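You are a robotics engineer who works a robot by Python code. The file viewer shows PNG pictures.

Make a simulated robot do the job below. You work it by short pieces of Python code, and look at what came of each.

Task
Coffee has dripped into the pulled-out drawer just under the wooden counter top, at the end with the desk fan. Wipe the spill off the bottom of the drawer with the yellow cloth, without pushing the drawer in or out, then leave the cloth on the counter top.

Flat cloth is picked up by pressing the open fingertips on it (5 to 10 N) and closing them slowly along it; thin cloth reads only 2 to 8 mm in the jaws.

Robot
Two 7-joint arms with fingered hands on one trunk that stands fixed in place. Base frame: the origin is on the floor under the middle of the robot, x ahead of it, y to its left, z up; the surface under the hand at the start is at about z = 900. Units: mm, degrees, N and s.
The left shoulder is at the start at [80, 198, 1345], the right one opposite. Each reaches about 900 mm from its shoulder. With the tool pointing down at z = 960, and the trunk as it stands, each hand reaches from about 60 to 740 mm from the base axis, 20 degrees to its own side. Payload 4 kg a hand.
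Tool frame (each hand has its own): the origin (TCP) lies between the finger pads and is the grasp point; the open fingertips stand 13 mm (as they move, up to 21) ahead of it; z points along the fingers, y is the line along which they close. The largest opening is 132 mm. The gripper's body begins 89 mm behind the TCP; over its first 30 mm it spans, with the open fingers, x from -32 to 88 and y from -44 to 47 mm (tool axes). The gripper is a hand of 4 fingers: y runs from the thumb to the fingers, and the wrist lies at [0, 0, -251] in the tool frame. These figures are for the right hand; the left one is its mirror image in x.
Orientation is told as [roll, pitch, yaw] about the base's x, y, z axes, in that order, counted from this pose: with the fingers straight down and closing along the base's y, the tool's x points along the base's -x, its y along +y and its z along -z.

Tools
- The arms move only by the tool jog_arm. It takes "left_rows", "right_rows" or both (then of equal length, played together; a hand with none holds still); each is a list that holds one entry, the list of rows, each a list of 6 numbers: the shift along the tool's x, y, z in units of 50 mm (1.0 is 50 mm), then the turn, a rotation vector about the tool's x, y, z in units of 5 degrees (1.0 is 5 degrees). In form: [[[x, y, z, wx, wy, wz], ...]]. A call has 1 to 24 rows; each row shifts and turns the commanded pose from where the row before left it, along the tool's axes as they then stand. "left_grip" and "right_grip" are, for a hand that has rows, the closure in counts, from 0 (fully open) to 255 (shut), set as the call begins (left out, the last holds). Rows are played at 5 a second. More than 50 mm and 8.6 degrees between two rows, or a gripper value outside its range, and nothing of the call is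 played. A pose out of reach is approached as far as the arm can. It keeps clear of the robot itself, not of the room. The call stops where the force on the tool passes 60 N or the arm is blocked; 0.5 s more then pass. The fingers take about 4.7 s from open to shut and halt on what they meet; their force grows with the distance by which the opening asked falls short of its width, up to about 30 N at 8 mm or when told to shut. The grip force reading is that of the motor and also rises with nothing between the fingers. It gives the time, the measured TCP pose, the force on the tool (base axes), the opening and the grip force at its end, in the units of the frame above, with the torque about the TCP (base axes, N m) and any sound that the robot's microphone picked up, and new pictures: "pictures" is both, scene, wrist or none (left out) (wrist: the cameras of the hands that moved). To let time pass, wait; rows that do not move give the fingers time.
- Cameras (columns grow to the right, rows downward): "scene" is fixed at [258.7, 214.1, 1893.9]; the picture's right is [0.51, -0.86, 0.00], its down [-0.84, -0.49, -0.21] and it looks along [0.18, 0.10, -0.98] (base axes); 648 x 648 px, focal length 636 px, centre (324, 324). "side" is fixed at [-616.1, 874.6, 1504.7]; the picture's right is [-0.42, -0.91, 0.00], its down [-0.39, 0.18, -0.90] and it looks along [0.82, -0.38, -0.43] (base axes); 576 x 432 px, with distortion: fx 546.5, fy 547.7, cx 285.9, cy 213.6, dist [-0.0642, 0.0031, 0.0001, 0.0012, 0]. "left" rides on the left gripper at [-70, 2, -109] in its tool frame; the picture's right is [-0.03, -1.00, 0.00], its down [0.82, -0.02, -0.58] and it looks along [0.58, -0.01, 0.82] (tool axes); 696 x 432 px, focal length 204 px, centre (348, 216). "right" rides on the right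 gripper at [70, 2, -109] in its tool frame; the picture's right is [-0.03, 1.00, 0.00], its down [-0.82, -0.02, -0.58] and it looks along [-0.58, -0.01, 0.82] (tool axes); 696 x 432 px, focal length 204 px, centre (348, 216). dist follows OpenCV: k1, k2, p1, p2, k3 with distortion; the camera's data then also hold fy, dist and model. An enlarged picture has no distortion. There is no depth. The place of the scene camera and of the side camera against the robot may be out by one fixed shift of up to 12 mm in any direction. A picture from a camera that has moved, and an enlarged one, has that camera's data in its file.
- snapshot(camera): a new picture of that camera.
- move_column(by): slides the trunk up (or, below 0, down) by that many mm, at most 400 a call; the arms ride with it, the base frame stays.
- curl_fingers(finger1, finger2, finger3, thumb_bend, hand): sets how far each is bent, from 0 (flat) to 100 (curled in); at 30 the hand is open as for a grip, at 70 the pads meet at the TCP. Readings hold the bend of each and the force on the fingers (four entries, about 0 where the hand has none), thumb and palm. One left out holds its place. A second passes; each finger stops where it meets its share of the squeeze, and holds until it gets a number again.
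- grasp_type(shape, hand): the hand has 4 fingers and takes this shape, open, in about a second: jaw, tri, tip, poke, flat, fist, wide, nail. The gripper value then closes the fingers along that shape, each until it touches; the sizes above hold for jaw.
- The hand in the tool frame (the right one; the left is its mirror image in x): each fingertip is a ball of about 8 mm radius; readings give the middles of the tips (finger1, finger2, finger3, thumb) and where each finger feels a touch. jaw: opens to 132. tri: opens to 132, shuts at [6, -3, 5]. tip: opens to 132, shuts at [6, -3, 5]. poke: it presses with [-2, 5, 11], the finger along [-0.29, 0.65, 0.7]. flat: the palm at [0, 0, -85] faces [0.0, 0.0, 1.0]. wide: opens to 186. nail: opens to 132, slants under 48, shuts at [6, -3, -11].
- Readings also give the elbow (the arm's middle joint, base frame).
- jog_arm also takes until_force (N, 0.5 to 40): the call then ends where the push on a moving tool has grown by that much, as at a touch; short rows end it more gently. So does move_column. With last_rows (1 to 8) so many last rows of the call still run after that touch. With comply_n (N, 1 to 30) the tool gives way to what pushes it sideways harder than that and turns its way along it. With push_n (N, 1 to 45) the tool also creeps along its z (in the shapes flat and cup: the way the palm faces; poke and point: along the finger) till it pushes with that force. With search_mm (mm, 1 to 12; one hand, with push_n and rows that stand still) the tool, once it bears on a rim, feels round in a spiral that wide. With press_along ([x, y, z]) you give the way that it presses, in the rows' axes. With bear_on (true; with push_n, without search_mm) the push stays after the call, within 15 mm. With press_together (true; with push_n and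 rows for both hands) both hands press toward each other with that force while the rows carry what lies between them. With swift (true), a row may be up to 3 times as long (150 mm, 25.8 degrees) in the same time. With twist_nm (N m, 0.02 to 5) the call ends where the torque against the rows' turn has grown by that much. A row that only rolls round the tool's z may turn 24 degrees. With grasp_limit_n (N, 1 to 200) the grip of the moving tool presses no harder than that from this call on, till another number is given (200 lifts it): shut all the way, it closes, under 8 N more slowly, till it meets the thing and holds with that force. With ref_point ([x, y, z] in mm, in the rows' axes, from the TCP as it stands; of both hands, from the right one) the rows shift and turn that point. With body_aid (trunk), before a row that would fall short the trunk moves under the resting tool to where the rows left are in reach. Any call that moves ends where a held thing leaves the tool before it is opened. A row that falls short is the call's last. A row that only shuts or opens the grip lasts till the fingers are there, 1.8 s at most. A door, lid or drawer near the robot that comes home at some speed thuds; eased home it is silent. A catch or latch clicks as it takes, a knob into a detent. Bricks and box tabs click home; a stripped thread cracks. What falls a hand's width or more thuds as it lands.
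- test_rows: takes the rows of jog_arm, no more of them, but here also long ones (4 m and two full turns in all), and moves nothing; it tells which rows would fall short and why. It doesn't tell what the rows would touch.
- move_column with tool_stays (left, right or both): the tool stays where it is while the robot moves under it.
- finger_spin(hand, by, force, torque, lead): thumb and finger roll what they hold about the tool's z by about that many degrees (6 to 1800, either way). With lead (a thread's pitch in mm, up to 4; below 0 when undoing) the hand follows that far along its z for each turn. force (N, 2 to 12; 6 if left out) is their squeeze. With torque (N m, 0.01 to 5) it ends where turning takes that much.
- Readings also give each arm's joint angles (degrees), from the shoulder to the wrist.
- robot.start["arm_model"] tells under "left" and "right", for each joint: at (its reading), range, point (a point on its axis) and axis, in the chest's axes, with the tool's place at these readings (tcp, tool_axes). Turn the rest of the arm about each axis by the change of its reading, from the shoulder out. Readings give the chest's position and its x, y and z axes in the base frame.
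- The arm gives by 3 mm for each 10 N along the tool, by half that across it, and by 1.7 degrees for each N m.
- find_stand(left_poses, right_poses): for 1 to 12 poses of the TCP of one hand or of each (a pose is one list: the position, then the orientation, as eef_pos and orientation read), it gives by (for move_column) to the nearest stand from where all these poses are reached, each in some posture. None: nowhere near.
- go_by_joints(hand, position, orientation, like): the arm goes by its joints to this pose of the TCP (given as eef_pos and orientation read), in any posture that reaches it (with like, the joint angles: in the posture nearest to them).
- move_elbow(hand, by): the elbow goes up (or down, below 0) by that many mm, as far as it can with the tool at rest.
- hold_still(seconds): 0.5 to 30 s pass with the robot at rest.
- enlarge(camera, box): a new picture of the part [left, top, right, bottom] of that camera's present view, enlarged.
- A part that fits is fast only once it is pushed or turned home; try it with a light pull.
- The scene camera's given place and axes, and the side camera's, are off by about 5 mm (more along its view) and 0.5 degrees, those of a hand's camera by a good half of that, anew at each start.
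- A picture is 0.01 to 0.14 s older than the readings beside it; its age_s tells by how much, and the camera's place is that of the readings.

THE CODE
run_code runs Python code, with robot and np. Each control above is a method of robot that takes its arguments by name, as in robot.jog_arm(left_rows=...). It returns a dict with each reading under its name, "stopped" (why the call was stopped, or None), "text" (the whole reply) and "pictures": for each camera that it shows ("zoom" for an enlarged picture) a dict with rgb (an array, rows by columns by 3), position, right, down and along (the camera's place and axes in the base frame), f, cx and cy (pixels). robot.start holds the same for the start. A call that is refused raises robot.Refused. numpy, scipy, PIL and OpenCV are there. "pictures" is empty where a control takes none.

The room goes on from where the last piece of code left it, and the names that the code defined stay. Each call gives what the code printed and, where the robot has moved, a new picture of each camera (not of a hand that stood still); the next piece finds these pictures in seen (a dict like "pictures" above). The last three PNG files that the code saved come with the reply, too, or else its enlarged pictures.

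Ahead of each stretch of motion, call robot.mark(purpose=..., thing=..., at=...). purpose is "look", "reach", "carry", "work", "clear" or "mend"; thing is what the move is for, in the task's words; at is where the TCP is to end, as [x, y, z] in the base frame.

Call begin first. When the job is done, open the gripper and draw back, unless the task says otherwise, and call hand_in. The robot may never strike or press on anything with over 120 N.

Request:
begin()

```text
The code runs in /workdir/runs/start0.
time_s: 0.0
left_eef_pos: [384.0, 506.6, 1045.5]
left_orientation: [-0.1, 0.1, -0.1]
left_ft_force: [-0.7, 0.7, -0.7]
left_ft_torque: [-0.02, 0.04, 0.01]
left_width: 131.7
left_grasp_force: 0.0
left_shape: jaw
left_bend: [30.0, 30.0, 30.0, 30.0]
left_finger forces: [0.0, 0.0, 0.0, 0.1, 0.0, 0.1]
left_fingertips: [[-17.9, 74.4, 4.6], [18.1, 73.4, 4.8], [17.5, -74.1, 5.6], [-17.7, -73.7, 5.0]]
left_joint angles: [45.6, -9.4, 89.9, 37.7, 105.8, 164.0, 150.2]
left_elbow: [182.7, 298.8, 1186.5]
right_eef_pos: [646.2, 116.9, 1118.5]
right_orientation: [0.0, -0.1, 0.0]
right_ft_force: [1.0, -0.4, -0.4]
right_ft_torque: [-0.04, -0.03, 0.01]
right_width: 132.0
right_grasp_force: 0.1
right_shape: jaw
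right_bend: [30.0, 30.0, 30.0, 30.0]
right_finger forces: [0.0, 0.1, 0.0, 0.0, 0.0, 0.1]
right_fingertips: [[17.7, 75.0, 6.0], [-17.9, 74.0, 5.0], [-17.8, -74.0, 4.7], [17.9, -74.2, 4.2]]
right_joint angles: [-29.0, 84.9, -7.8, 28.1, 131.2, 132.8, 70.3]
right_elbow: [375.1, -33.7, 1326.9]
trunk travel left (down, up): [-755.0, 85.0]
chest position: [4.3, 3.7, 1345.4]
chest axes: [[1.0, 0.0, -0.0028], [0.0, 1.0, -0.0018], [0.0028, 0.0018, 1.0]]
at 0 s; pictures: scene, right, left, side
```

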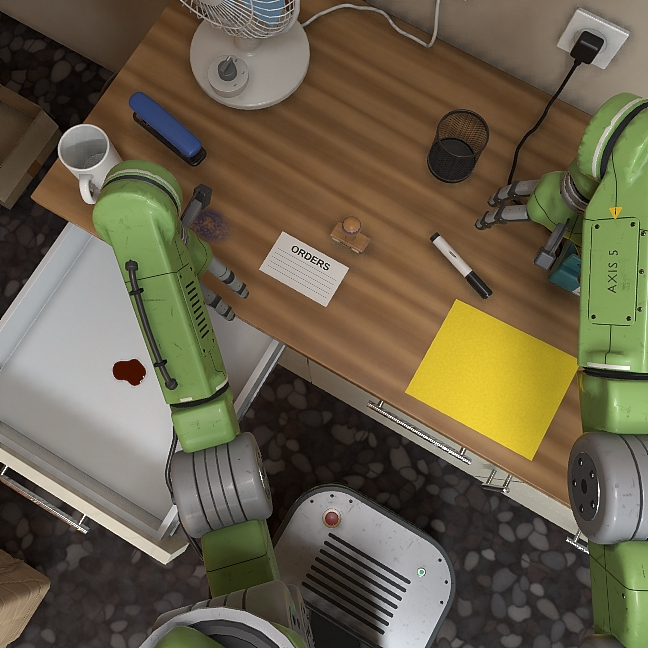

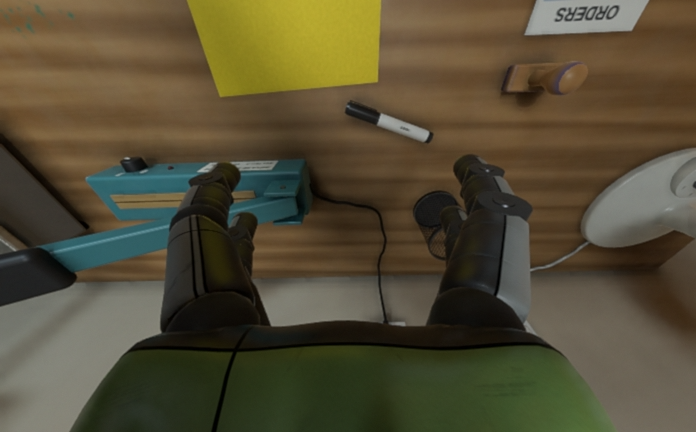

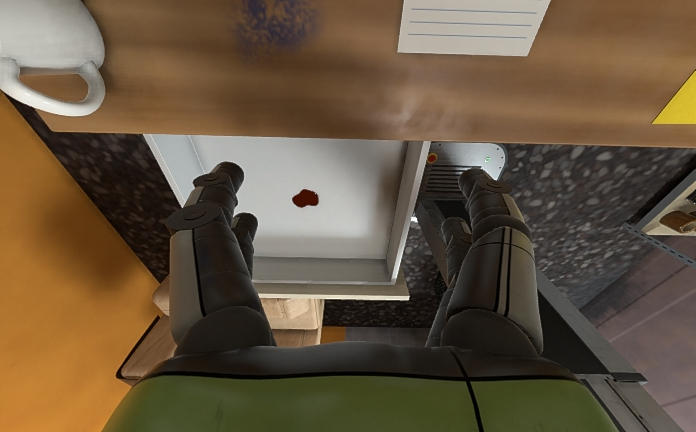

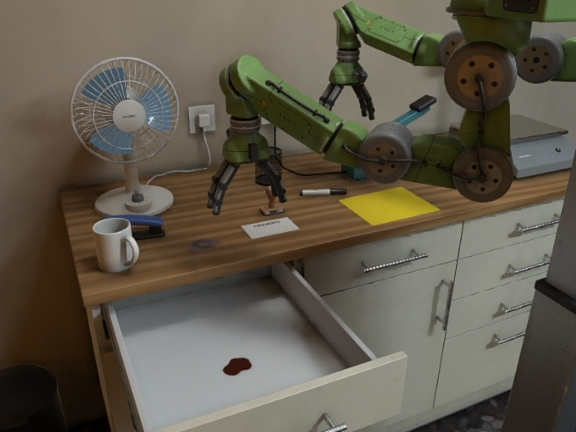

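```python
import json
print(robot.start.keys())
P=robot.start['pictures']
for k,v in P.items():
    print(k,{a:(b if a!='rgb' else b.shape) for a,b in v.items()})
print(robot.start['arm_model'])
from PIL import Image
for k,v in P.items():
    Image.fromarray(v['rgb']).save(f's_{k}.jpg',quality=95)
z=robot.enlarge(camera='scene',box=[0,200,324,580])
z=robot.enlarge(camera='scene',box=[380,270,600,490])
z=robot.enlarge(camera='side',box=[60,220,440,432])
```

```text
dict_keys(['stopped', 'text', 'time_s', 'left_eef_pos', 'left_orientation', 'left_ft_force', 'left_ft_torque', 'left_width', 'left_grasp_force', 'left_shape', 'left_bend', 'left_finger forces', 'left_fingertips', 'left_joint angles', 'left_elbow', 'right_eef_pos', 'right_orientation', 'right_ft_force', 'right_ft_torque', 'right_width', 'right_grasp_force', 'right_shape', 'right_bend', 'right_finger forces', 'right_fingertips', 'right_joint angles', 'right_elbow', 'trunk travel left (down, up)', 'chest position', 'chest axes', 'pictures', 'arm_model'])
scene {'position': array([ 258.7,  214.1, 1893.9]), 'right': array([ 0.5057, -0.8627,  0.    ]), 'down': array([-0.844 , -0.4948, -0.2069]), 'along': array([ 0.1785,  0.1047, -0.9784]), 'f': 635.6, 'cx': 324.0, 'cy': 324.0, 'age_s': 0.026, 'rgb': (648, 648, 3)}
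right {'position': array([ 574.3,  117.4, 1228. ]), 'right': array([2.530e-02, 9.997e-01, 3.000e-04]), 'down': array([ 0.8165, -0.0209,  0.5771]), 'along': array([ 0.5769, -0.0143, -0.8166]), 'f': 203.9, 'cx': 348.0, 'cy': 216.0, 'age_s': 0.038, 'rgb': (432, 696, 3)}
left {'position': array([ 455.1,  511.3, 1155.1]), 'right': array([ 2.530e-02, -9.997e-01, -4.000e-04]), 'down': array([-0.8149, -0.0208,  0.5793]), 'along': array([-0.5791, -0.0143, -0.8152]), 'f': 203.9, 'cx': 348.0, 'cy': 216.0, 'age_s': 0.024, 'rgb': (432, 696, 3)}
side {'position': array([-616.1,  874.6, 1504.7]), 'right': array([-0.4204, -0.9074,  0.    ]), 'down': array([-0.3878,  0.1797, -0.904 ]), 'along': array([ 0.8203, -0.38  , -0.4274]), 'f': 546.5, 'cx': 285.9, 'cy': 213.6, 'fy': 547.7, 'dist': array([-0.0642,  0.0031,  0.0001,  0.0012,  0.    ]), 'model': 'radial', 'age_s': 0.053, 'rgb': (432, 576, 3)}
{'left': {'at': [45.55, -9.44, 89.94, 37.68, 105.75, 163.98, 150.18], 'range': [[-107.0, 107.0], [-66.0, 124.0], [-26.0, 95.0], [2.0, 147.0], [-164.0, 164.0], [-164.0, 164.0], [-172.0, 172.0]], 'point': [[76.0, 194.9, 100.8], [76.3, 195.0, 0.7], [57.4, 175.7, -165.0], [177.6, 298.2, -156.7], [249.7, 371.7, -142.0], [377.5, 502.1, -43.4], [377.8, 502.3, -113.4]], 'axis': [[-0.0028, -0.0018, 1.0], [0.7139, -0.7003, 0.0007], [0.7139, -0.7003, 0.0007], [0.7139, -0.7003, 0.0007], [-0.616, -0.6284, -0.4751], [-0.7536, -0.432, 0.4955], [-0.0046, -0.0027, 1.0]], 'slides': [False, False, False, False, False, False, False], 'tcp': [378.7, 502.8, -294.7], 'tool_axes': [[-1.0, 0.0, -0.0046], [0.0, 1.0, 0.0027], [0.0046, 0.0027, -1.0]]}, 'right': {'at': [-29.05, 84.87, -7.77, 28.08, 131.2, 132.78, 70.26], 'range': [[-107.0, 107.0], [-66.0, 124.0], [-26.0, 95.0], [2.0, 147.0], [-164.0, 164.0], [-164.0, 164.0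], [-172.0, 172.0]], 'point': [[76.0, -200.2, 100.0], [76.3, -200.0, 0.0], [222.5, -118.8, -14.5], [372.7, -35.4, -16.3], [463.3, 15.0, -25.2], [638.2, 112.1, 29.8], [638.6, 112.4, -40.2]], 'axis': [[0.0028, 0.0018, -1.0], [0.4856, -0.8742, -0.0003], [0.4856, -0.8742, -0.0003], [0.4856, -0.8742, -0.0003], [0.843, 0.4681, 0.265], [0.2956, 0.8167, -0.4956], [0.0049, 0.0039, -1.0]], 'slides': [False, False, False, False, False, False, False], 'tcp': [639.4, 113.1, -221.5], 'tool_axes': [[-1.0, 0.0008, -0.0048], [0.0008, 1.0, 0.0039], [0.0049, 0.0039, -1.0]]}}
at 0 s; pictures: 002_zoom.png, 003_zoom.png, 004_zoom.png
```

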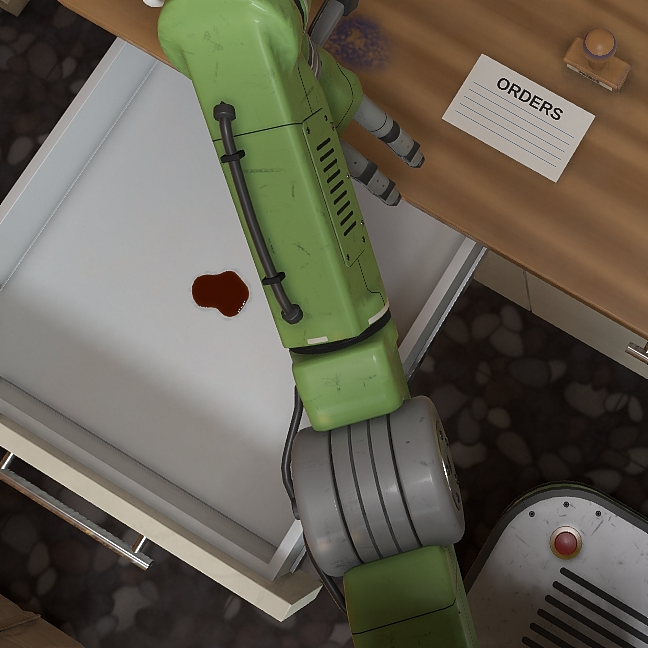

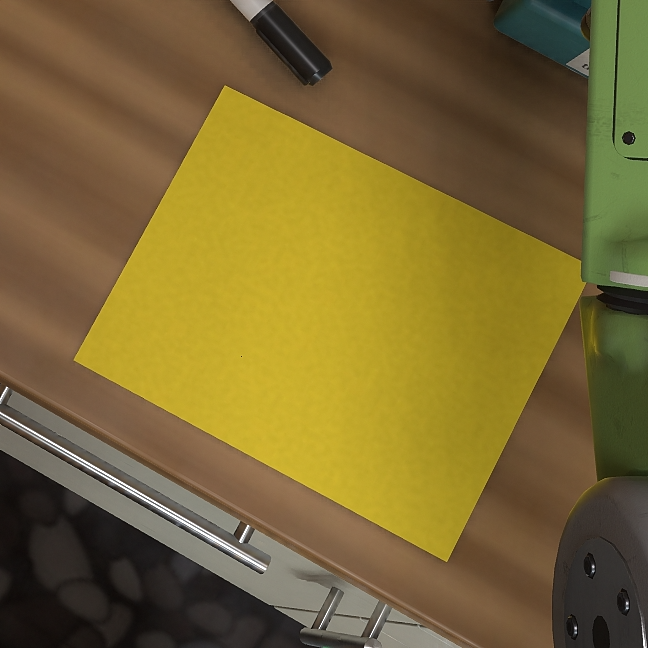

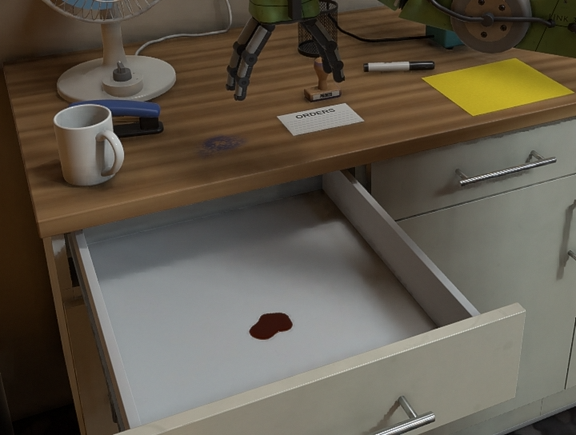

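```python
import cv2
def ray(c,u,v):
    if 'dist' in c:
        K=np.array([[c['f'],0,c['cx']],[0,c.get('fy',c['f']),c['cy']],[0,0,1]])
        p=cv2.undistortPoints(np.array([[[u,v]]],float),K,np.array(c['dist']))[0,0]
        x,y=p
    else:
        x=(u-c['cx'])/c['f']; y=(v-c['cy'])/c['f']
    d=c['along']+x*c['right']+y*c['down']
    return np.array(c['position'],float),d/np.linalg.norm(d)
def onz(c,u,v,z):
    o,d=ray(c,u,v); return o+d*(z-o[2])/d[2]
def tri(*obs):
    A=np.zeros((3,3));b=np.zeros(3);R=[]
    for c,u,v in obs:
        o,d=ray(c,u,v);M=np.eye(3)-np.outer(d,d);A+=M;b+=M@o;R.append((o,M))
    p=np.linalg.solve(A,b)
    return p.round(1),[round(float(np.linalg.norm(M@(p-o))),1) for o,M in R]
def proj(c,p):
    d=np.array(p,float)-c['position'];x=d@c['right']/(d@c['along']);y=d@c['down']/(d@c['along'])
    if 'dist' in c:
        k1,k2,p1,p2,k3=c['dist'];r=x*x+y*y;s=1+k1*r+k2*r*r
        x,y=x*s+2*p1*x*y+p2*(r+2*x*x),y*s+p1*(r+2*y*y)+2*p2*x*y
    return np.array([c['cx']+c['f']*x,c['cy']+c.get('fy',c['f'])*y])
def spillmask(rgb):
    r=rgb.astype(int)
    return (r[...,0]>r[...,1]*2.0)&(r[...,0]>45)&(r[...,0]<130)&(r[...,1]<45)&(r[...,2]<35)
from scipy import ndimage as ndi
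cs={}
for k,(u,v) in dict(scene=(129,372),side=(237,366),left=(306,198)).items():
    m=spillmask(P[k]['rgb']);l,n=ndi.label(m);mm=l==l[v,u]
    ys,xs=np.nonzero(mm);cs[k]=(xs.mean()+.5,ys.mean()+.5);print(k,cs[k],mm.sum(),xs.min(),xs.max(),ys.min(),ys.max())
print(tri(*[(P[k],*cs[k]) for k in cs]))
print(tri(*[(P[k],*cs[k]) for k in ['scene','side']]))
print(tri(*[(P[k],*cs[k]) for k in ['scene','left']]))
print(tri(*[(P[k],*cs[k]) for k in ['side','left']]))
S=P['scene'];D=P['side'];L=P['left'];R=P['right']
def zc(box,u,v,w=648):
    s=(box[2]-box[0])/w
    return box[0]+u*s,box[1]+v*s
b=[380,270,600,490]
b3=[60,220,440,432]
for a,s in [((225,86),(422,78)),((74,360),(473,115)),((447,562),(576,93)),((595,265),(515,59))]:
    print('cloth',onz(S,*zc(b,*a),900).round(1),tri((S,*zc(b,*a)),(D,*zc(b3,*s,576))))
print(z['pictures']['zoom']['rgb'].shape,{k:v for k,v in z['pictures']['zoom'].items() if k!='rgb'})
```

```text
scene (np.float64(129.56132879045995), np.float64(371.54940374787054)) 587 113 144 359 384
side (np.float64(237.15250965250965), np.float64(366.45366795366795)) 259 225 249 359 374
left (np.float64(305.8664383561644), np.float64(198.8082191780822)) 292 293 317 190 206
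(array([213.7, 599.4, 749.6]), [3.3, 0.6, 2.9])
(array([214.3, 597.9, 748.5]), [1.8, 1.8])
(array([212.7, 599.9, 747.1]), [3.0, 3.0])
(array([213.5, 601.1, 750.8]), [1.1, 1.1])
cloth [583.2 157.1 900. ] (array([663.7, 123.3, 611. ]), [21.8, 21.8])
cloth [410.1 156.  900. ] (array([441.2, 133.1, 653.7]), [10.6, 10.6])
cloth [416.2 -61.6 900. ] (array([ 461.9, -140.9,  613.3]), [0.3, 0.3])
cloth [596.  -60.4 900. ] (array([ 706. , -161.2,  560. ]), [8.7, 8.7])
(435, 576, 3) {'position': array([-616.1,  874.6, 1504.7]), 'right': array([-0.4204, -0.9074,  0.    ]), 'down': array([-0.3878,  0.1797, -0.904 ]), 'along': array([ 0.8203, -0.38  , -0.4274]), 'f': 812.2, 'cx': 343.7, 'cy': 98.1, 'age_s': 0.053}
at 0 s; pictures: none, as the robot has not moved
```

```python
DZ=z['pictures']['zoom']
for a,s in [((225,86),(422,78)),((74,360),(473,115)),((447,562),(576,93)),((595,265),(515,59))]:
    print('cloth',onz(S,*zc(b,*a),900).round(1),tri((S,*zc(b,*a)),(DZ,*s)))
print('right cam',onz(R,378,82,900),onz(R,220,97,900))
Z1=robot.enlarge(camera='scene',box=[0,200,380,580])['pictures']['zoom']
Z2=robot.enlarge(camera='left',box=[120,110,460,321])['pictures']['zoom']
Z3=robot.enlarge(camera='scene',box=[75,317,183,425])['pictures']['zoom']
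for q in (Z1,Z2,Z3): print({k:(v if k!='rgb' else v.shape) for k,v in q.items() if k in('f','cx','cy','rgb')})
```

```text
cloth [583.2 157.1 900. ] (array([586.9, 156. , 887.6]), [0.5, 0.5])
cloth [410.1 156.  900. ] (array([412.1, 155.7, 889. ]), [0.5, 0.5])
cloth [416.2 -61.6 900. ] (array([418. , -66.9, 884.2]), [1.2, 1.2])
cloth [596.  -60.4 900. ] (array([601.8, -66. , 881.8]), [0.7, 0.7])
right cam [586.37722192 157.5894237  900.        ] [598.32361349 -61.63392342 900.        ]
{'f': 1083.9, 'cx': 552.5, 'cy': 211.5, 'rgb': (648, 648, 3)}
{'f': 417.4, 'cx': 466.7, 'cy': 217.0, 'rgb': (432, 696, 3)}
{'f': 3813.6, 'cx': 1494.0, 'cy': 42.0, 'rgb': (648, 648, 3)}
at 0 s; pictures: 005_zoom.png, 006_zoom.png, 007_zoom.png
```

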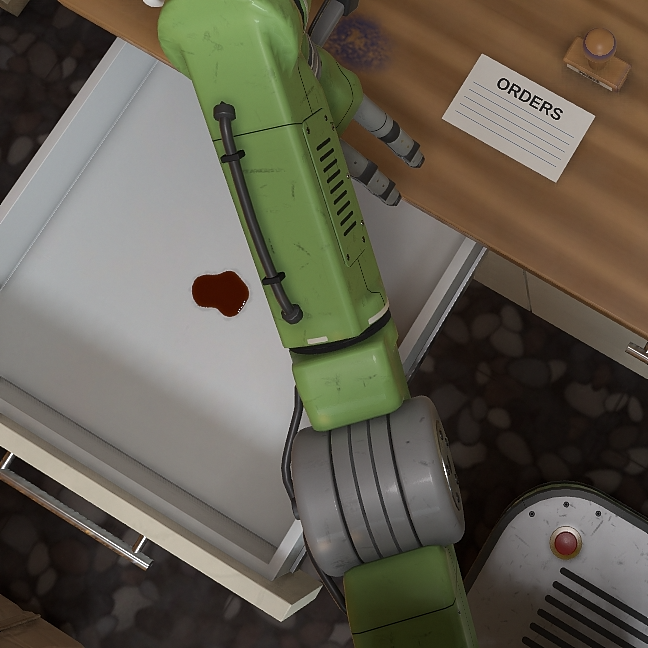

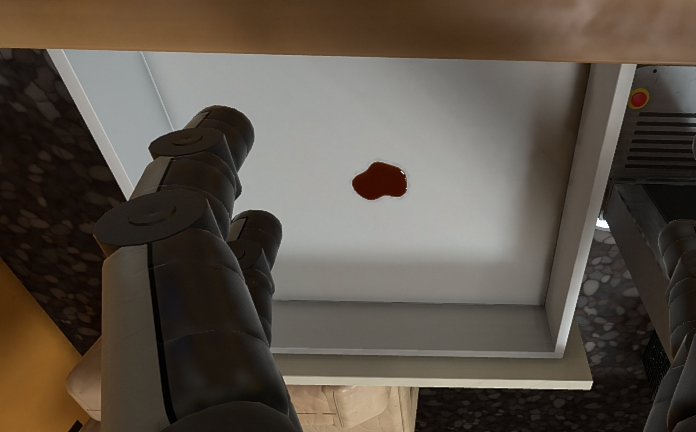

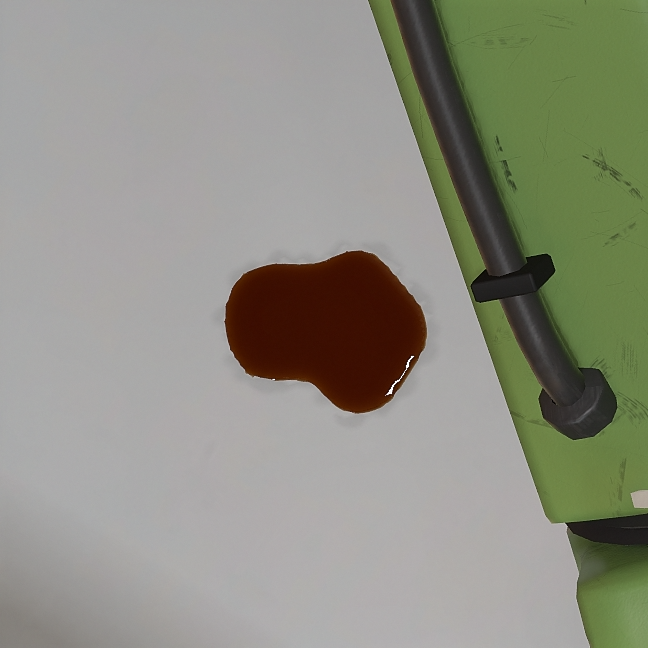

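```python
print('front panel top right outer',tri((Z1,288,621),(DZ,526,311),(Z2,592,389)))
print('inner floor corner front right',tri((Z1,276,548),(Z2,545,306)), onz(Z2,545,306,750), onz(Z1,276,548,750))
print('inner rim corner',tri((Z1,268,570),(Z2,555,352)))
for zz in (850,):
    print('right rim',onz(Z2,622,65,zz),onz(Z2,636,65,zz),onz(Z1,478,243,zz))
    print('left rim',onz(Z2,60,50,zz),onz(Z2,46,50,zz),onz(Z1,120,40,zz))
print('left floor edge',onz(Z2,142,52,750),onz(Z1,158,62,750),onz(Z1,0,292,750))
print('counter edge',onz(L,52,131,900),onz(L,400,141,900),onz(L,690,147,900),onz(S,32,197,900),onz(S,287,344,900),onz(S,565,503,900))
m=spillmask(Z3['rgb']);ys,xs=np.nonzero(m)
pts=np.array([onz(Z3,u,v,749) for u,v in zip(xs[::20],ys[::20])]);print('spill',pts.min(0),pts.max(0),pts.mean(0))
for n,(u,v) in dict(markercap=(487,294),markerend=(434,236),stamp=(350,238),card1=(283,232),card2=(349,267),card3=(326,306),card4=(259,270),mug=(98,165),sealer=(549,280)).items(): print(n,onz(S,u,v,895).round())
print('mug top',tri((S,83,146),(D,112,226)))
print('stamp top',tri((S,351,224),(D,269,190),(R,572,76)))
for yaw in (-90,-60,-45,-30,0,30,45,60,90,180):
    out=[]
    for poses in ([[500,48,895,0,0,yaw]],[[213,600,765,0,0,yaw]],[[500,48,895,0,0,yaw],[213,600,765,0,0,yaw]]):
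        r=robot.find_stand(left_poses=poses); out.append(r.get('by',r['text']))
    print(yaw,out)
print(r)
```

```text
front panel top right outer (array([ -4.1, 345.2, 856.6]), [6.3, 4.7, 5.8])
inner floor corner front right (array([ 29.8, 397. , 763.8]), [3.0, 3.0]) [ 16.99670364 390.50643551 750.        ] [ 25.53313576 401.88453344 750.        ]
inner rim corner (array([ 19.4, 387.5, 826.8]), [2.9, 2.9])
right rim [373.96240425 398.72640717 850.        ] [374.21572915 388.7599513  850.        ] [385.1174456  372.75763885 850.        ]
left rim [374.14118715 793.51836429 850.        ] [373.89276676 803.29701517 850.        ] [380.40996699 796.09494604 850.        ]
left floor edge [347.74181665 810.73338134 750.        ] [392.2001189  800.50932321 750.        ] [ 95.2989905  798.49962171 750.        ]
counter edge [388.40435828 860.4857951  900.        ] [387.40338683 446.40785252 900.        ] [389.32719796  86.75358096 900.        ] [380.4825278  850.38738318 900.        ] [382.3223864  354.72246698 900.        ] [ 385.78693376 -132.73238991  900.        ]
spill [190.49601218 567.69213695 749.        ] [238.2965661  627.34984831 749.        ] [213.54425548 596.07706421 749.        ]
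markercap [618. 118. 895.]
markerend [661. 239. 895.]
stamp [588. 357. 895.]
card1 [541. 458. 895.]
card2 [544. 334. 895.]
card3 [468. 333. 895.]
card4 [465. 458. 895.]
mug [485. 791. 895.]
sealer [690.  42. 895.]
mug top (array([478.7, 776.4, 986.4]), [0.0, 0.0])
stamp top (array([586.9, 362.5, 955.5]), [4.2, 3.0, 3.0])
-90 [0.0, -100.0, 0.0]
-60 [0.0, -100.0, 0.0]
-45 [0.0, -100.0, 0.0]
-30 [0.0, -100.0, 0.0]
0 [0.0, -100.0, 0.0]
30 [0.0, -100.0, 0.0]
45 [0.0, -100.0, 0.0]
60 [0.0, -100.0, 0.0]
90 [0.0, -100.0, 0.0]
180 [0.0, -100.0, 0.0]
{'stopped': None, 'text': 'by: 0.0', 'by': 0.0, 'pictures': {}}
at 0 s; pictures: scene, side
```

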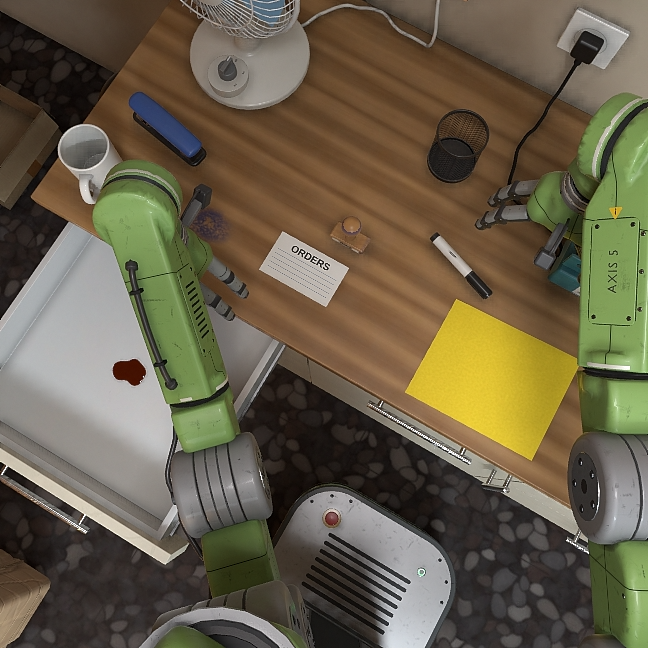

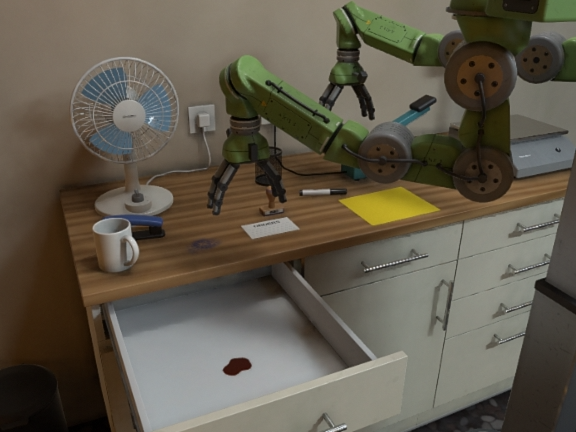

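```python
from scipy.spatial.transform import Rotation as Rot
R0=np.diag([-1.,1,-1])
def Rof(o): return Rot.from_euler('xyz',o,degrees=True).as_matrix()@R0
def rows_from(poses):
    rows=[]
    for (p0,Ra),(p1,Rb) in zip(poses[:-1],poses[1:]):
        d=Ra.T@(np.array(p1)-np.array(p0))/50
        w=Rot.from_matrix(Ra.T@Rb).as_rotvec(degrees=True)/5
        rows.append([float(x) for x in (*d,*w)])
    return rows
def bez(ctrl,n,ease=True):
    from math import comb
    ctrl=np.array(ctrl,float);k=len(ctrl)-1
    t=np.linspace(0,1,400)
    C=sum(comb(k,i)*((1-t)**(k-i)*t**i)[:,None]*ctrl[i] for i in range(k+1))
    s=np.r_[0,np.cumsum(np.linalg.norm(np.diff(C,axis=0),axis=1))]
    w=np.minimum(1,np.minimum(np.arange(n)+1,n-np.arange(n))/3.) if ease else np.ones(n)
    u=np.r_[0,np.cumsum(w)]/w.sum()
    return np.stack([np.interp(u*s[-1],s,C[:,j]) for j in range(3)],1),u
def path(ctrl,o0,o1,n,ease=True):
    pts,u=bez(ctrl,n,ease);Ra,Rb=Rof(o0),Rof(o1);rv=Rot.from_matrix(Rb@Ra.T).as_rotvec()
    return [(p,Rot.from_rotvec(rv*x).as_matrix()@Ra) for p,x in zip(pts,u)]
Z4=robot.enlarge(camera='side',box=[320,50,576,242])['pictures']['zoom']
print('handle',tri((D,411,107),(R,58,262)))
st=robot.start
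lp=np.array(st['left_eef_pos']);rp=np.array(st['right_eef_pos'])
for yaw in (0,):
    o=[0,0,yaw]
    poses=[(lp,Rof(st['left_orientation']))]+[(np.array(p,float),Rof(o)) for p in ([440,280,1030],[502,47,960],[502,47,905],[502,47,1050],[400,300,1050],[213,540,1030],[213,540,900],[213,520,760],[213,690,760],[180,690,760],[250,690,760],[250,500,760],[180,500,760])]
    print(robot.test_rows(left_rows=[rows_from(poses)])['text'])
    rposes=[(rp,Rof(st['right_orientation']))]+[(np.array([500,-350,1150.]),Rof([0,0,-45]))]*(len(poses)-1)
    print(robot.test_rows(left_rows=[rows_from(poses)],right_rows=[rows_from(rposes)])['text'])
```

```text
handle (array([ 719.2, -168.8, 1088.6]), [2.7, 2.7])
left hand would fall short: row 1, 2, 3, 4, 5, 6, 7 (row 1: joint 3, 6 at its end (1 is at the shoulder); short by 164.0 mm and 0.0 degrees; another posture of the arm reaches the last pose; with body_aid the robot looks for a place from which the rows are in reach)
left fingertips at the last pose, as now bent (base frame): [[198.0, 573.0, 757.0], [162.0, 573.0, 757.0], [162.0, 425.0, 756.0], [198.0, 425.0, 756.0]]
left hand would fall short: row 1, 2, 3, 4, 5, 6, 7 (row 1: joint 3, 6 at its end (1 is at the shoulder); short by 165.0 mm and 0.0 degrees; another posture of the arm reaches the last pose; with body_aid the robot looks for a place from which the rows are in reach)
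right hand would fall short: row 1, 2, 3, 4, 5, 6, 7, 8, 9, 10, 11, 12, 13 (row 1: joint 3, 6 at its end (1 is at the shoulder); short by 191.0 mm and 18.0 degrees; no clear posture reaches the last pose from here; it does with the tool turned by [0.0, -30.0, 0.0] degrees about the base axes; with body_aid the robot looks for a place from which the rows are in reach)
left fingertips at the last pose, as now bent (base frame): [[198.0, 573.0, 757.0], [162.0, 573.0, 757.0], [162.0, 425.0, 756.0], [198.0, 425.0, 756.0]]
right fingertips at the last pose, as now bent (base frame): [[536.0, -287.0, 1146.0], [561.0, -312.0, 1146.0], [457.0, -417.0, 1146.0], [431.0, -391.0, 1146.0]]
at 0 s; pictures: scene, side, 039_zoom.png
```

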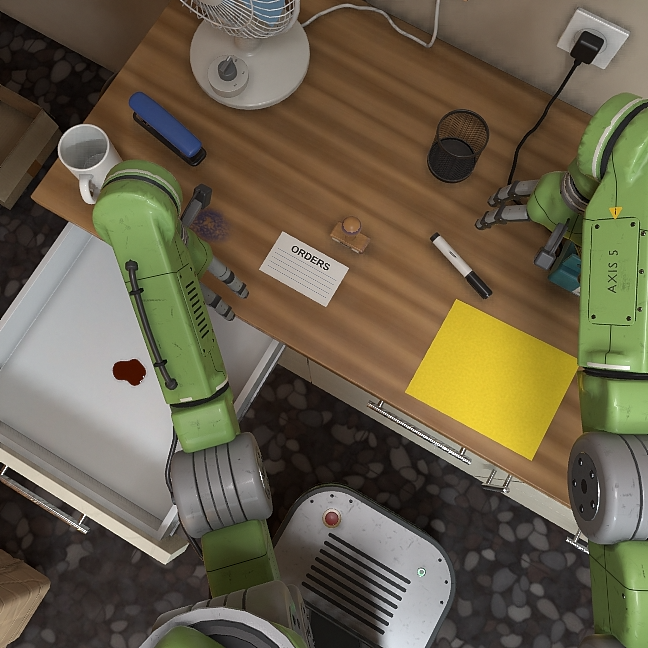

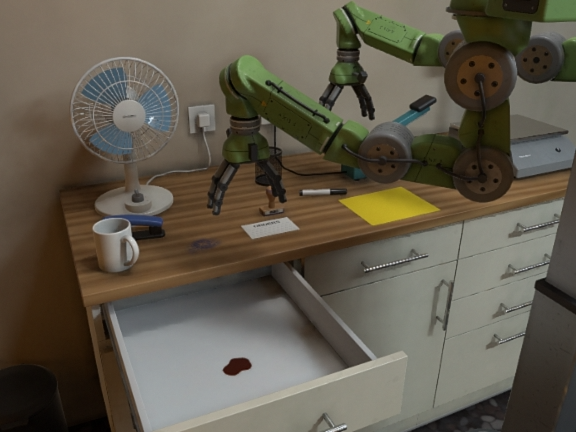

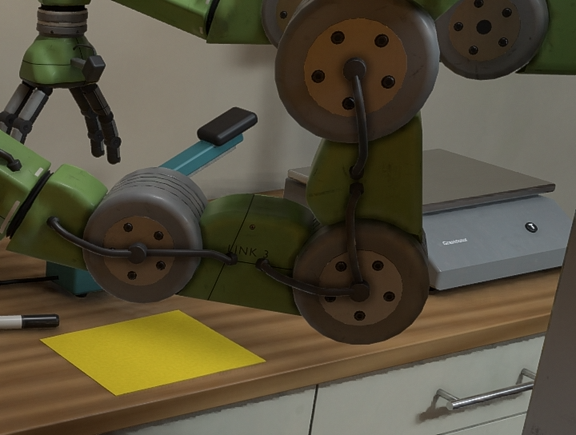

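```python
from scipy.optimize import least_squares
AM=st['arm_model'];CH=np.array(st['chest position']);CA=np.array(st['chest axes']).T
def fk(h,q,dz=0):
    m=AM[h];Rm=np.eye(3);t=np.zeros(3);pts=[]
    for i in range(7):
        a=np.array(m['axis'][i]);a=a/np.linalg.norm(a);p=np.array(m['point'][i])
        pts.append(Rm@p+t)
        Ri=Rot.from_rotvec(a*np.radians(q[i]-m['at'][i])).as_matrix()
        t=Rm@(p-Ri@p)+t;Rm=Rm@Ri
    W=lambda p:CA@p+CH+[0,0,dz]
    return W(Rm@np.array(m['tcp'])+t),CA@Rm@np.array(m['tool_axes']).T,np.array([W(p) for p in pts])
for h in ('left','right'): print(fk(h,AM[h]['at'])[0].round(1),fk(h,AM[h]['at'])[2].round())
def ik(h,p,Rm,q0,dz=0,w=0.02):
    rg=np.array(AM[h]['range']);q0=np.clip(q0,rg[:,0]+.01,rg[:,1]-.01)
    def f(q):
        a,b,_=fk(h,q,dz)
        return np.r_[a-p,5*Rot.from_matrix(b@Rm.T).as_rotvec(degrees=True),w*(q-q0)]
    s=least_squares(f,q0,bounds=(rg[:,0],rg[:,1]))
    return s.x,np.linalg.norm(s.fun[:6])
# highest z with the tool straight down, against distance from the shoulder axis
for r_ in (380,420,450,480,520,560,600,640):
    q=np.array(AM['left']['at']);res=[]
    for zz in range(740,1200,20):
        q1,e=ik('left',np.array([80+r_*.707,198+r_*.707,zz]),Rof([0,0,0]),q)
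        if e<1: res.append(zz)
    print(r_,min(res) if res else None,max(res) if res else None)
```

```text
[ 382.2  506.  1048.7] [[  81.  199. 1446.]
 [  81.  199. 1346.]
 [  61.  179. 1180.]
 [ 181.  302. 1188.]
 [ 254.  375. 1202.]
 [ 382.  506. 1300.]
 [ 382.  506. 1230.]]
[ 643.1  116.4 1121.9] [[  81. -196. 1446.]
 [  81. -196. 1346.]
 [ 227. -115. 1330.]
 [ 377.  -32. 1328.]
 [ 468.   19. 1319.]
 [ 643.  116. 1373.]
 [ 643.  116. 1303.]]
380 840 1020
420 840 1040
450 860 1080
480 880 1140
520 900 1160
560 940 1180
600 1000 1180
640 1120 1180
at 0 s; pictures: none, as the robot has not moved
```

```python
np.set_printoptions(suppress=True,linewidth=170,precision=1)
def follow(h,poses,q,dz=0,show=True):
    out=[]
    for p,Rm in poses:
        q,e=ik(h,p,Rm,q,dz);out.append((q,e))
        if show: print(np.round(p),q.round(),round(e,1),'elbow',fk(h,q,dz)[2][3].round())
    return out
for yaw in (-90,-45,0,45,90):
    print('yaw',yaw)
    for name,ctrl in (('cloth',[lp,[540,350,1030],[502,47,1010],[502,47,910]]),('spill',[lp,[213,600,1030],[213,600,762]])):
        o=follow('left',path(ctrl,[0,0,0],[0,0,yaw],12),np.array(AM['left']['at']),show=False)
        print(name,o[-1][0].round(),[round(e) for _,e in o],fk('left',o[-1][0])[2][3].round())
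```

```text
yaw -90
cloth [-20.  -5.  60.  51. 130. 134. 150.] [0, 0, 0, 0, 0, 0, 0, 0, 0, 0, 0, 0, 0] [ 217.  150. 1112.]
spill [ 72.  -8.  56.  34. 150.  98.  78.] [0, 0, 0, 0, 0, 0, 0, 0, 0, 0, 0, 0, 0] [ 120.  318. 1093.]
yaw -45
cloth [-20.  19.   6.  92. 107. 162. 172.] [0, 0, 0, 0, 0, 0, 0, 0, 0, 0, 0, 0, 0] [ 232.  144. 1051.]
spill [ 72.  -6.  49.  42. 148. 102. 122.] [0, 0, 0, 0, 0, 0, 0, 0, 0, 0, 0, 0, 0] [ 119.  315. 1079.]
yaw 0
cloth [ -6.  13.  15.  89. 107. 164. 172.] [0, 0, 0, 0, 0, 27, 57, 86, 115, 143, 169, 181, 183] [ 230.  183. 1051.]
spill [ 72.  -3.  41.  50. 147. 105. 165.] [0, 0, 0, 0, 0, 0, 0, 0, 0, 0, 0, 0, 0] [ 118.  312. 1066.]
yaw 45
cloth [ 19. -16.  53.  75. 119. 164. 172.] [0, 0, 0, 6, 54, 101, 149, 197, 244, 290, 334, 358, 365] [ 158.  225. 1072.]
spill [ 77.  22. -12.  94. 122. 147. 172.] [0, 0, 0, 0, 0, 0, 0, 0, 0, 21, 55, 78, 90] [ 110.  322. 1030.]
yaw 90
cloth [107. -66.   1. 147. 136. 164. 172.] [0, 0, 0, 43, 109, 175, 240, 304, 348, 356, 362, 366, 369] [ 165.  -78. 1173.]
spill [ 89.  21. -12.  98. 111. 164. 172.] [0, 0, 0, 0, 0, 0, 9, 37, 69, 109, 152, 182, 197] [  83.  319. 1028.]
at 0 s; pictures: none, as the robot has not moved
```

```python
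print('scale',onz(R,90,228,900),onz(R,0,135,900),onz(R,0,135,990))
lo=[0,0,-178.5]
LP=path([lp,[490,380,1035],[505,80,1030],[502,47,945]],st['left_orientation'],lo,24)
RP=path([rp,[590,-40,1120],[565,-270,1120]],st['right_orientation'],[0,0,-20],15)
RP=RP+[RP[-1]]*(25-len(RP))
o=follow('left',LP,np.array(AM['left']['at']),show=False);print([round(e) for _,e in o],o[-1][0])
o=follow('right',RP,np.array(AM['right']['at']),show=False);print([round(e) for _,e in o],o[-1][0])
lr,rr=rows_from(LP),rows_from(RP)
print(np.abs(np.array(lr)).max(0),np.abs(np.array(rr)).max(0))
print(robot.test_rows(left_rows=[lr],right_rows=[rr])['text'])
print([round(np.linalg.norm(a[0][:2]-b[0][:2])) for a,b in zip(LP,RP)])
# the whole job, coarse
poses=LP[::4]+[(np.array(p,float),Rof(lo)) for p in ([502,47,910],[502,47,1040],[470,330,1040],[330,520,1040],[213,560,1000],[213,520,860],[213,520,760],[213,690,760],[180,690,760],[250,690,760],[250,500,760],[180,500,760])]
rposes=RP[::4]+[RP[-1]]*12
print(robot.test_rows(left_rows=[rows_from(poses)],right_rows=[rows_from(rposes)])['text'])
```

```text
scale [ 822.7 -419.   900. ] [ 639.9 -419.3  900. ] [ 621.9 -272.   990. ]
[0, 0, 0, 0, 0, 0, 0, 0, 0, 0, 0, 0, 0, 0, 0, 0, 0, 0, 0, 0, 0, 0, 0, 0, 0] [-19.8  -9.4  80.1  33.  132.6 130.7  63.9]
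[0, 0, 0, 0, 0, 0, 0, 0, 0, 0, 0, 0, 0, 0, 0, 0, 0, 0, 0, 0, 0, 0, 0, 0, 0] [  8.6  17.   87.1  13.6 106.9 162.7  28.3]
[0.5 0.4 0.3 0.  0.  1.6] [0.2 0.6 0.  0.  0.  0.3]
every row is in reach
left fingertips at the last pose, as now bent (base frame): [[486.0, -28.0, 941.0], [522.0, -27.0, 941.0], [518.0, 121.0, 941.0], [482.0, 120.0, 941.0]]
right fingertips at the last pose, as now bent (base frame): [[570.0, -196.0, 1116.0], [603.0, -208.0, 1116.0], [553.0, -347.0, 1116.0], [519.0, -335.0, 1116.0]]
[470, 468, 466, 464, 464, 464, 466, 469, 473, 478, 483, 488, 494, 500, 497, 484, 462, 439, 417, 395, 374, 354, 336, 326, 323]
left hand would fall short: row 10 (row 10: joint 3, 6 at its end (1 is at the shoulder); short by 188.0 mm and 0.0 degrees; another posture of the arm reaches the last pose; with body_aid the robot looks for a place from which the rows are in reach)
left fingertips at the last pose, as now bent (base frame): [[164.0, 425.0, 756.0], [200.0, 426.0, 756.0], [196.0, 574.0, 757.0], [160.0, 573.0, 756.0]]
right fingertips at the last pose, as now bent (base frame): [[570.0, -196.0, 1116.0], [603.0, -208.0, 1116.0], [553.0, -347.0, 1116.0], [519.0, -335.0, 1116.0]]
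at 0 s; pictures: scene, side
```

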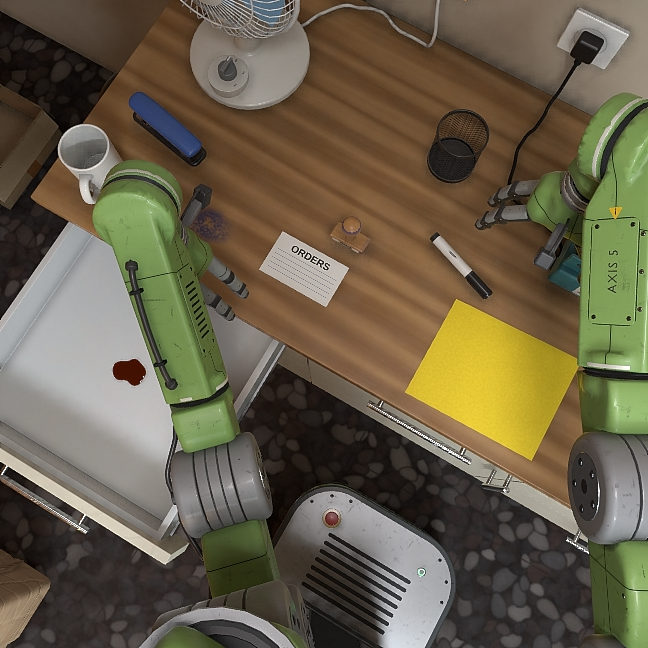

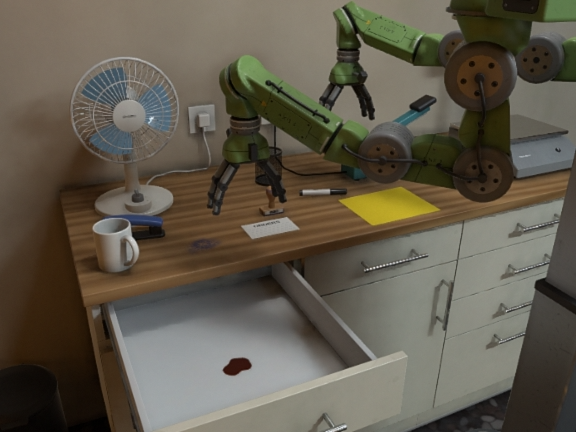

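```python
def brief(r,h='left'):
    print({k:r[k] for k in r if k in('stopped','time_s','chest position') or (k.startswith(h) and k.split('_',1)[1] in('eef_pos','orientation','ft_force','ft_torque','width','grasp_force','finger forces','fingertips','joint angles','elbow'))})
robot.mark(purpose='reach',thing='yellow cloth',at=[502,47,915])
r=robot.jog_arm(left_rows=[lr],right_rows=[rr],left_grip=40)
print(r['text'])
```

```text
time_s: 6.0
left_eef_pos: [501.5, 47.7, 945.8]
left_orientation: [-0.1, -0.3, -178.1]
left_ft_force: [0.5, -1.0, 0.7]
left_ft_torque: [0.01, -0.03, 0.01]
left_width: 108.5
left_grasp_force: 0.1
left_shape: jaw
left_bend: [36.0, 36.0, 36.0, 38.0]
left_finger forces: [0.1, 0.0, 0.0, 0.1, 0.0, 0.0]
left_fingertips: [[-18.8, 64.1, 5.3], [17.4, 64.2, 5.6], [18.5, -64.0, 5.5], [-18.1, -64.1, 4.4]]
left_joint angles: [-19.8, -9.6, 78.3, 36.7, 130.5, 133.6, 62.2]
left_elbow: [214.4, 148.9, 1153.0]
right_eef_pos: [561.5, -272.1, 1122.3]
right_orientation: [0.0, -0.1, -20.2]
right_ft_force: [0.3, 0.2, 0.3]
right_ft_torque: [-0.03, -0.03, 0.02]
right_width: 132.0
right_grasp_force: 0.1
right_shape: jaw
right_bend: [30.0, 30.0, 30.0, 30.0]
right_finger forces: [0.0, 0.0, 0.1, 0.0, 0.1, 0.0]
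right_fingertips: [[17.7, 75.0, 6.0], [-17.9, 74.0, 5.0], [-17.8, -74.0, 4.7], [17.9, -74.2, 4.2]]
right_joint angles: [8.8, 15.6, 90.9, 11.1, 108.3, 161.2, 29.6]
right_elbow: [274.7, -226.6, 1264.9]
left joints allow a turn about the tool's z of: [240.0, -130.0]
right joints allow a turn about the tool's z of: [140.0, -210.0]
trunk travel left (down, up): [-755.0, 85.0]
chest position: [3.4, -2.3, 1345.2]
chest axes: [[1.0, 0.0, -0.0025], [0.0, 1.0, 0.0005], [0.0025, -0.0005, 1.0]]
at 6 s; pictures: scene, right, left, side
```

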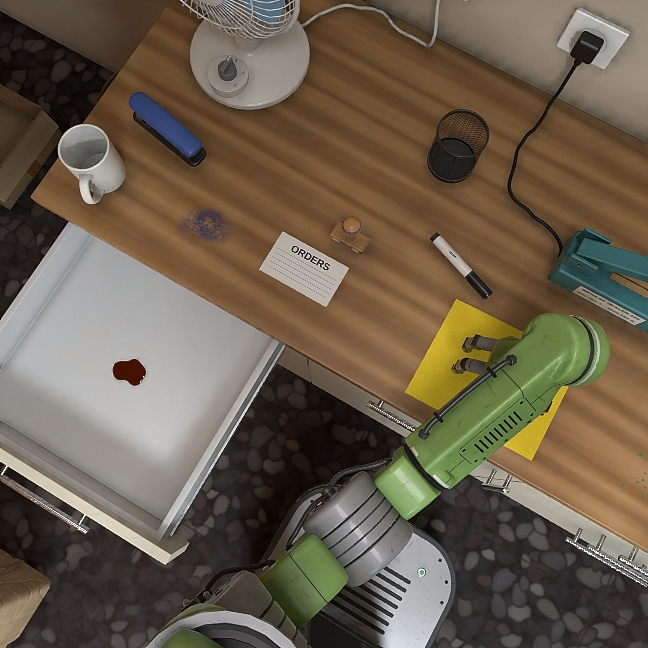

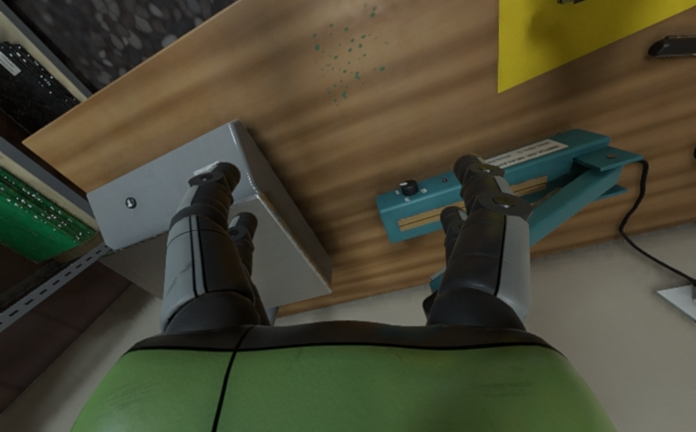

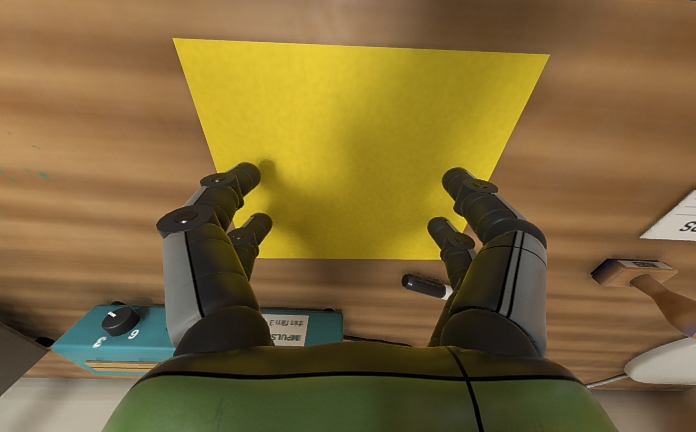

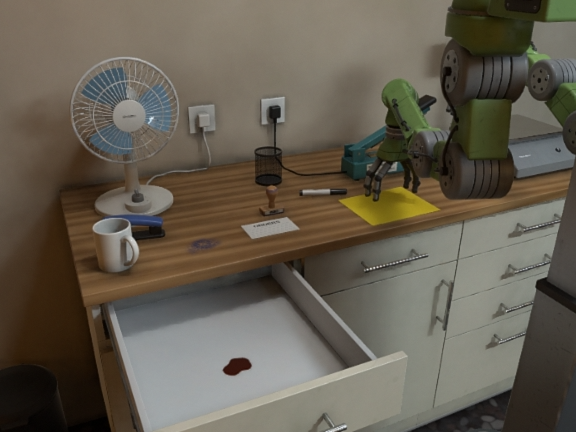

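```python
S1=seen['scene'];D1=seen['side'];Lc=seen['left']
print(onz(Lc,173,38,900),onz(Lc,550,55,900),onz(Lc,350,259,900))
r=robot.jog_arm(left_rows=[[[0,0,.1,0,0,0]]*5+[[0,0,.04,0,0,0]]*12],until_force=4)
brief(r)
```

```text
[421.9 -56.4 900. ] [416.7 164.1 900. ] [597.3  56.1 900. ]
Traceback (most recent call last):
  File "code10", line 5, in <module>
    brief(r)
    ~~~~~^^^
  File "code9", line 3, in brief
    print({k:r[k] for k in r if k in('stopped','time_s','chest position') or (k.startswith(h) and k.split('_',1)[1] in('eef_pos','orientation','ft_force','ft_torque','width','grasp_force','finger forces','fingertips','joint angles','elbow'))})
                                                                                                  ~~~~~~~~~~~~~~^^^
IndexError: list index out of range
at 9 s; pictures: scene, left, side
```

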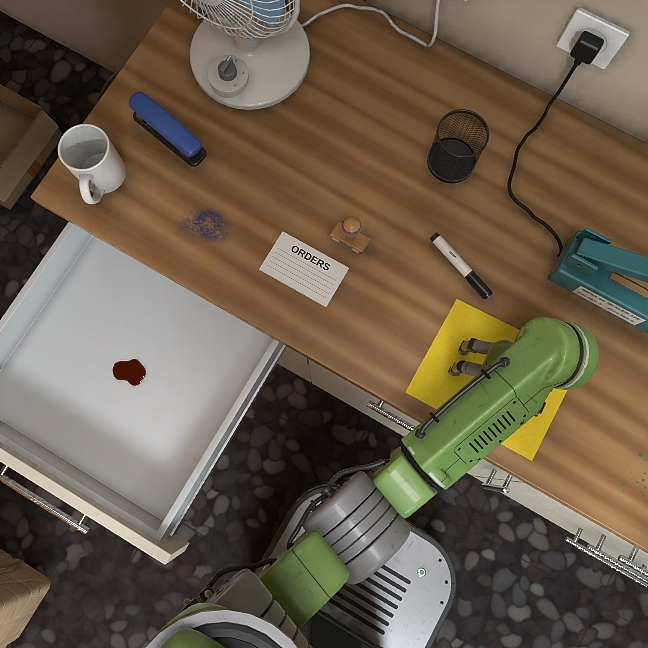

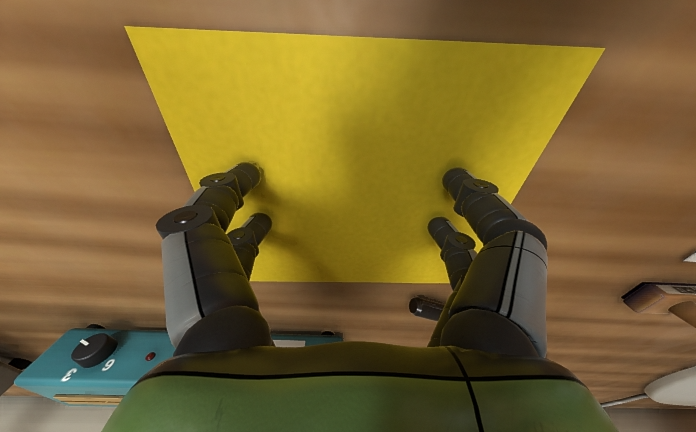

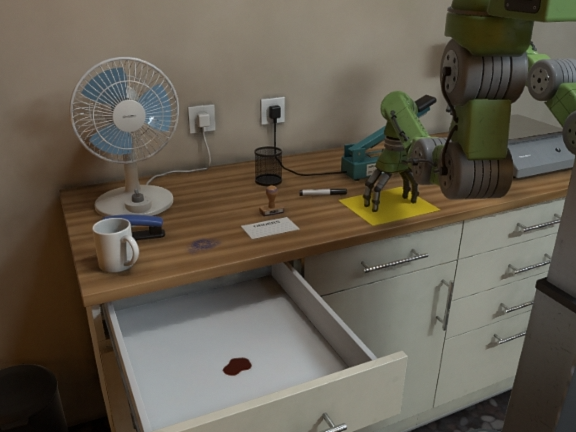

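```python
def brief(r):
    print('\n'.join(l for l in r['text'].split('\n') if not l.startswith(('right','chest axes','trunk','left_shape','left joints allow'))))
brief(r)
```

```text
time_s: 8.7
left_eef_pos: [502.9, 47.0, 914.6]
left_orientation: [0.0, -0.3, -178.2]
left_ft_force: [-0.5, 0.1, 0.5]
left_ft_torque: [-0.04, 0.0, 0.0]
left_width: 108.5
left_grasp_force: 0.0
left_bend: [36.0, 36.0, 36.0, 38.0]
left_finger forces: [0.0, 0.0, 0.0, 0.0, 0.0, 0.0]
left_fingertips: [[-18.8, 64.1, 5.3], [17.4, 64.2, 5.6], [18.5, -64.0, 5.5], [-18.1, -64.1, 4.4]]
left_joint angles: [-19.8, -9.0, 72.6, 38.9, 133.8, 128.6, 65.5]
left_elbow: [213.8, 148.5, 1138.8]
chest position: [3.3, -0.9, 1344.6]
stopped in row 11 (left hand): the force on the tool changed by as much as was asked; the commanded pose now lies on the row's line, as far along as the tool got
at 9 s; pictures: none, as the robot has not moved
```

```python
Z=[0,0,0,0,0,0]
r=robot.jog_arm(left_rows=[[Z]*3],push_n=7)
brief(r)
r=robot.jog_arm(left_rows=[[Z]*22],left_grip=255,push_n=7)
brief(r)
```

```text
time_s: 9.7
left_eef_pos: [502.5, 47.2, 914.1]
left_orientation: [0.0, -0.1, -178.2]
left_ft_force: [-1.3, -0.5, 7.7]
left_mean force: [-0.7, 0.68, 6.23]
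left_ft_torque: [-0.02, 0.06, -0.02]
left_width: 108.1
left_grasp_force: 0.1
left_bend: [36.0, 36.0, 36.0, 38.0]
left_finger forces: [0.0, 0.0, 0.0, 0.1, 0.0, 0.1]
left_fingertips: [[-18.8, 64.1, 5.3], [17.4, 64.2, 5.6], [18.5, -64.0, 5.5], [-18.1, -64.1, 4.4]]
left_joint angles: [-19.7, -8.9, 72.3, 39.1, 134.1, 128.2, 65.7]
left_elbow: [211.7, 150.8, 1134.4]
chest position: [2.4, -1.6, 1344.5]
time_s: 19.0
left_eef_pos: [501.8, 45.3, 915.0]
left_orientation: [0.0, 0.2, -178.6]
left_ft_force: [0.4, -0.2, 6.9]
left_mean force: [0.16, -0.53, 6.67]
left_ft_torque: [0.04, 0.03, 0.03]
left_width: 0.0
left_grasp_force: 29.8
left_bend: [70.0, 70.0, 71.0, 70.0]
left_finger forces: [0.0, 0.1, 0.0, 0.0, 0.0, 0.0]
left_fingertips: [[-17.9, 7.2, 5.1], [17.2, 8.9, 5.3], [17.5, -6.9, 4.7], [-17.9, -8.7, 4.9]]
left_joint angles: [-19.9, -9.1, 72.4, 39.4, 134.0, 128.3, 65.3]
left_elbow: [213.5, 151.6, 1137.6]
chest position: [2.8, -1.7, 1344.4]
at 19 s; pictures: scene, left, side
```

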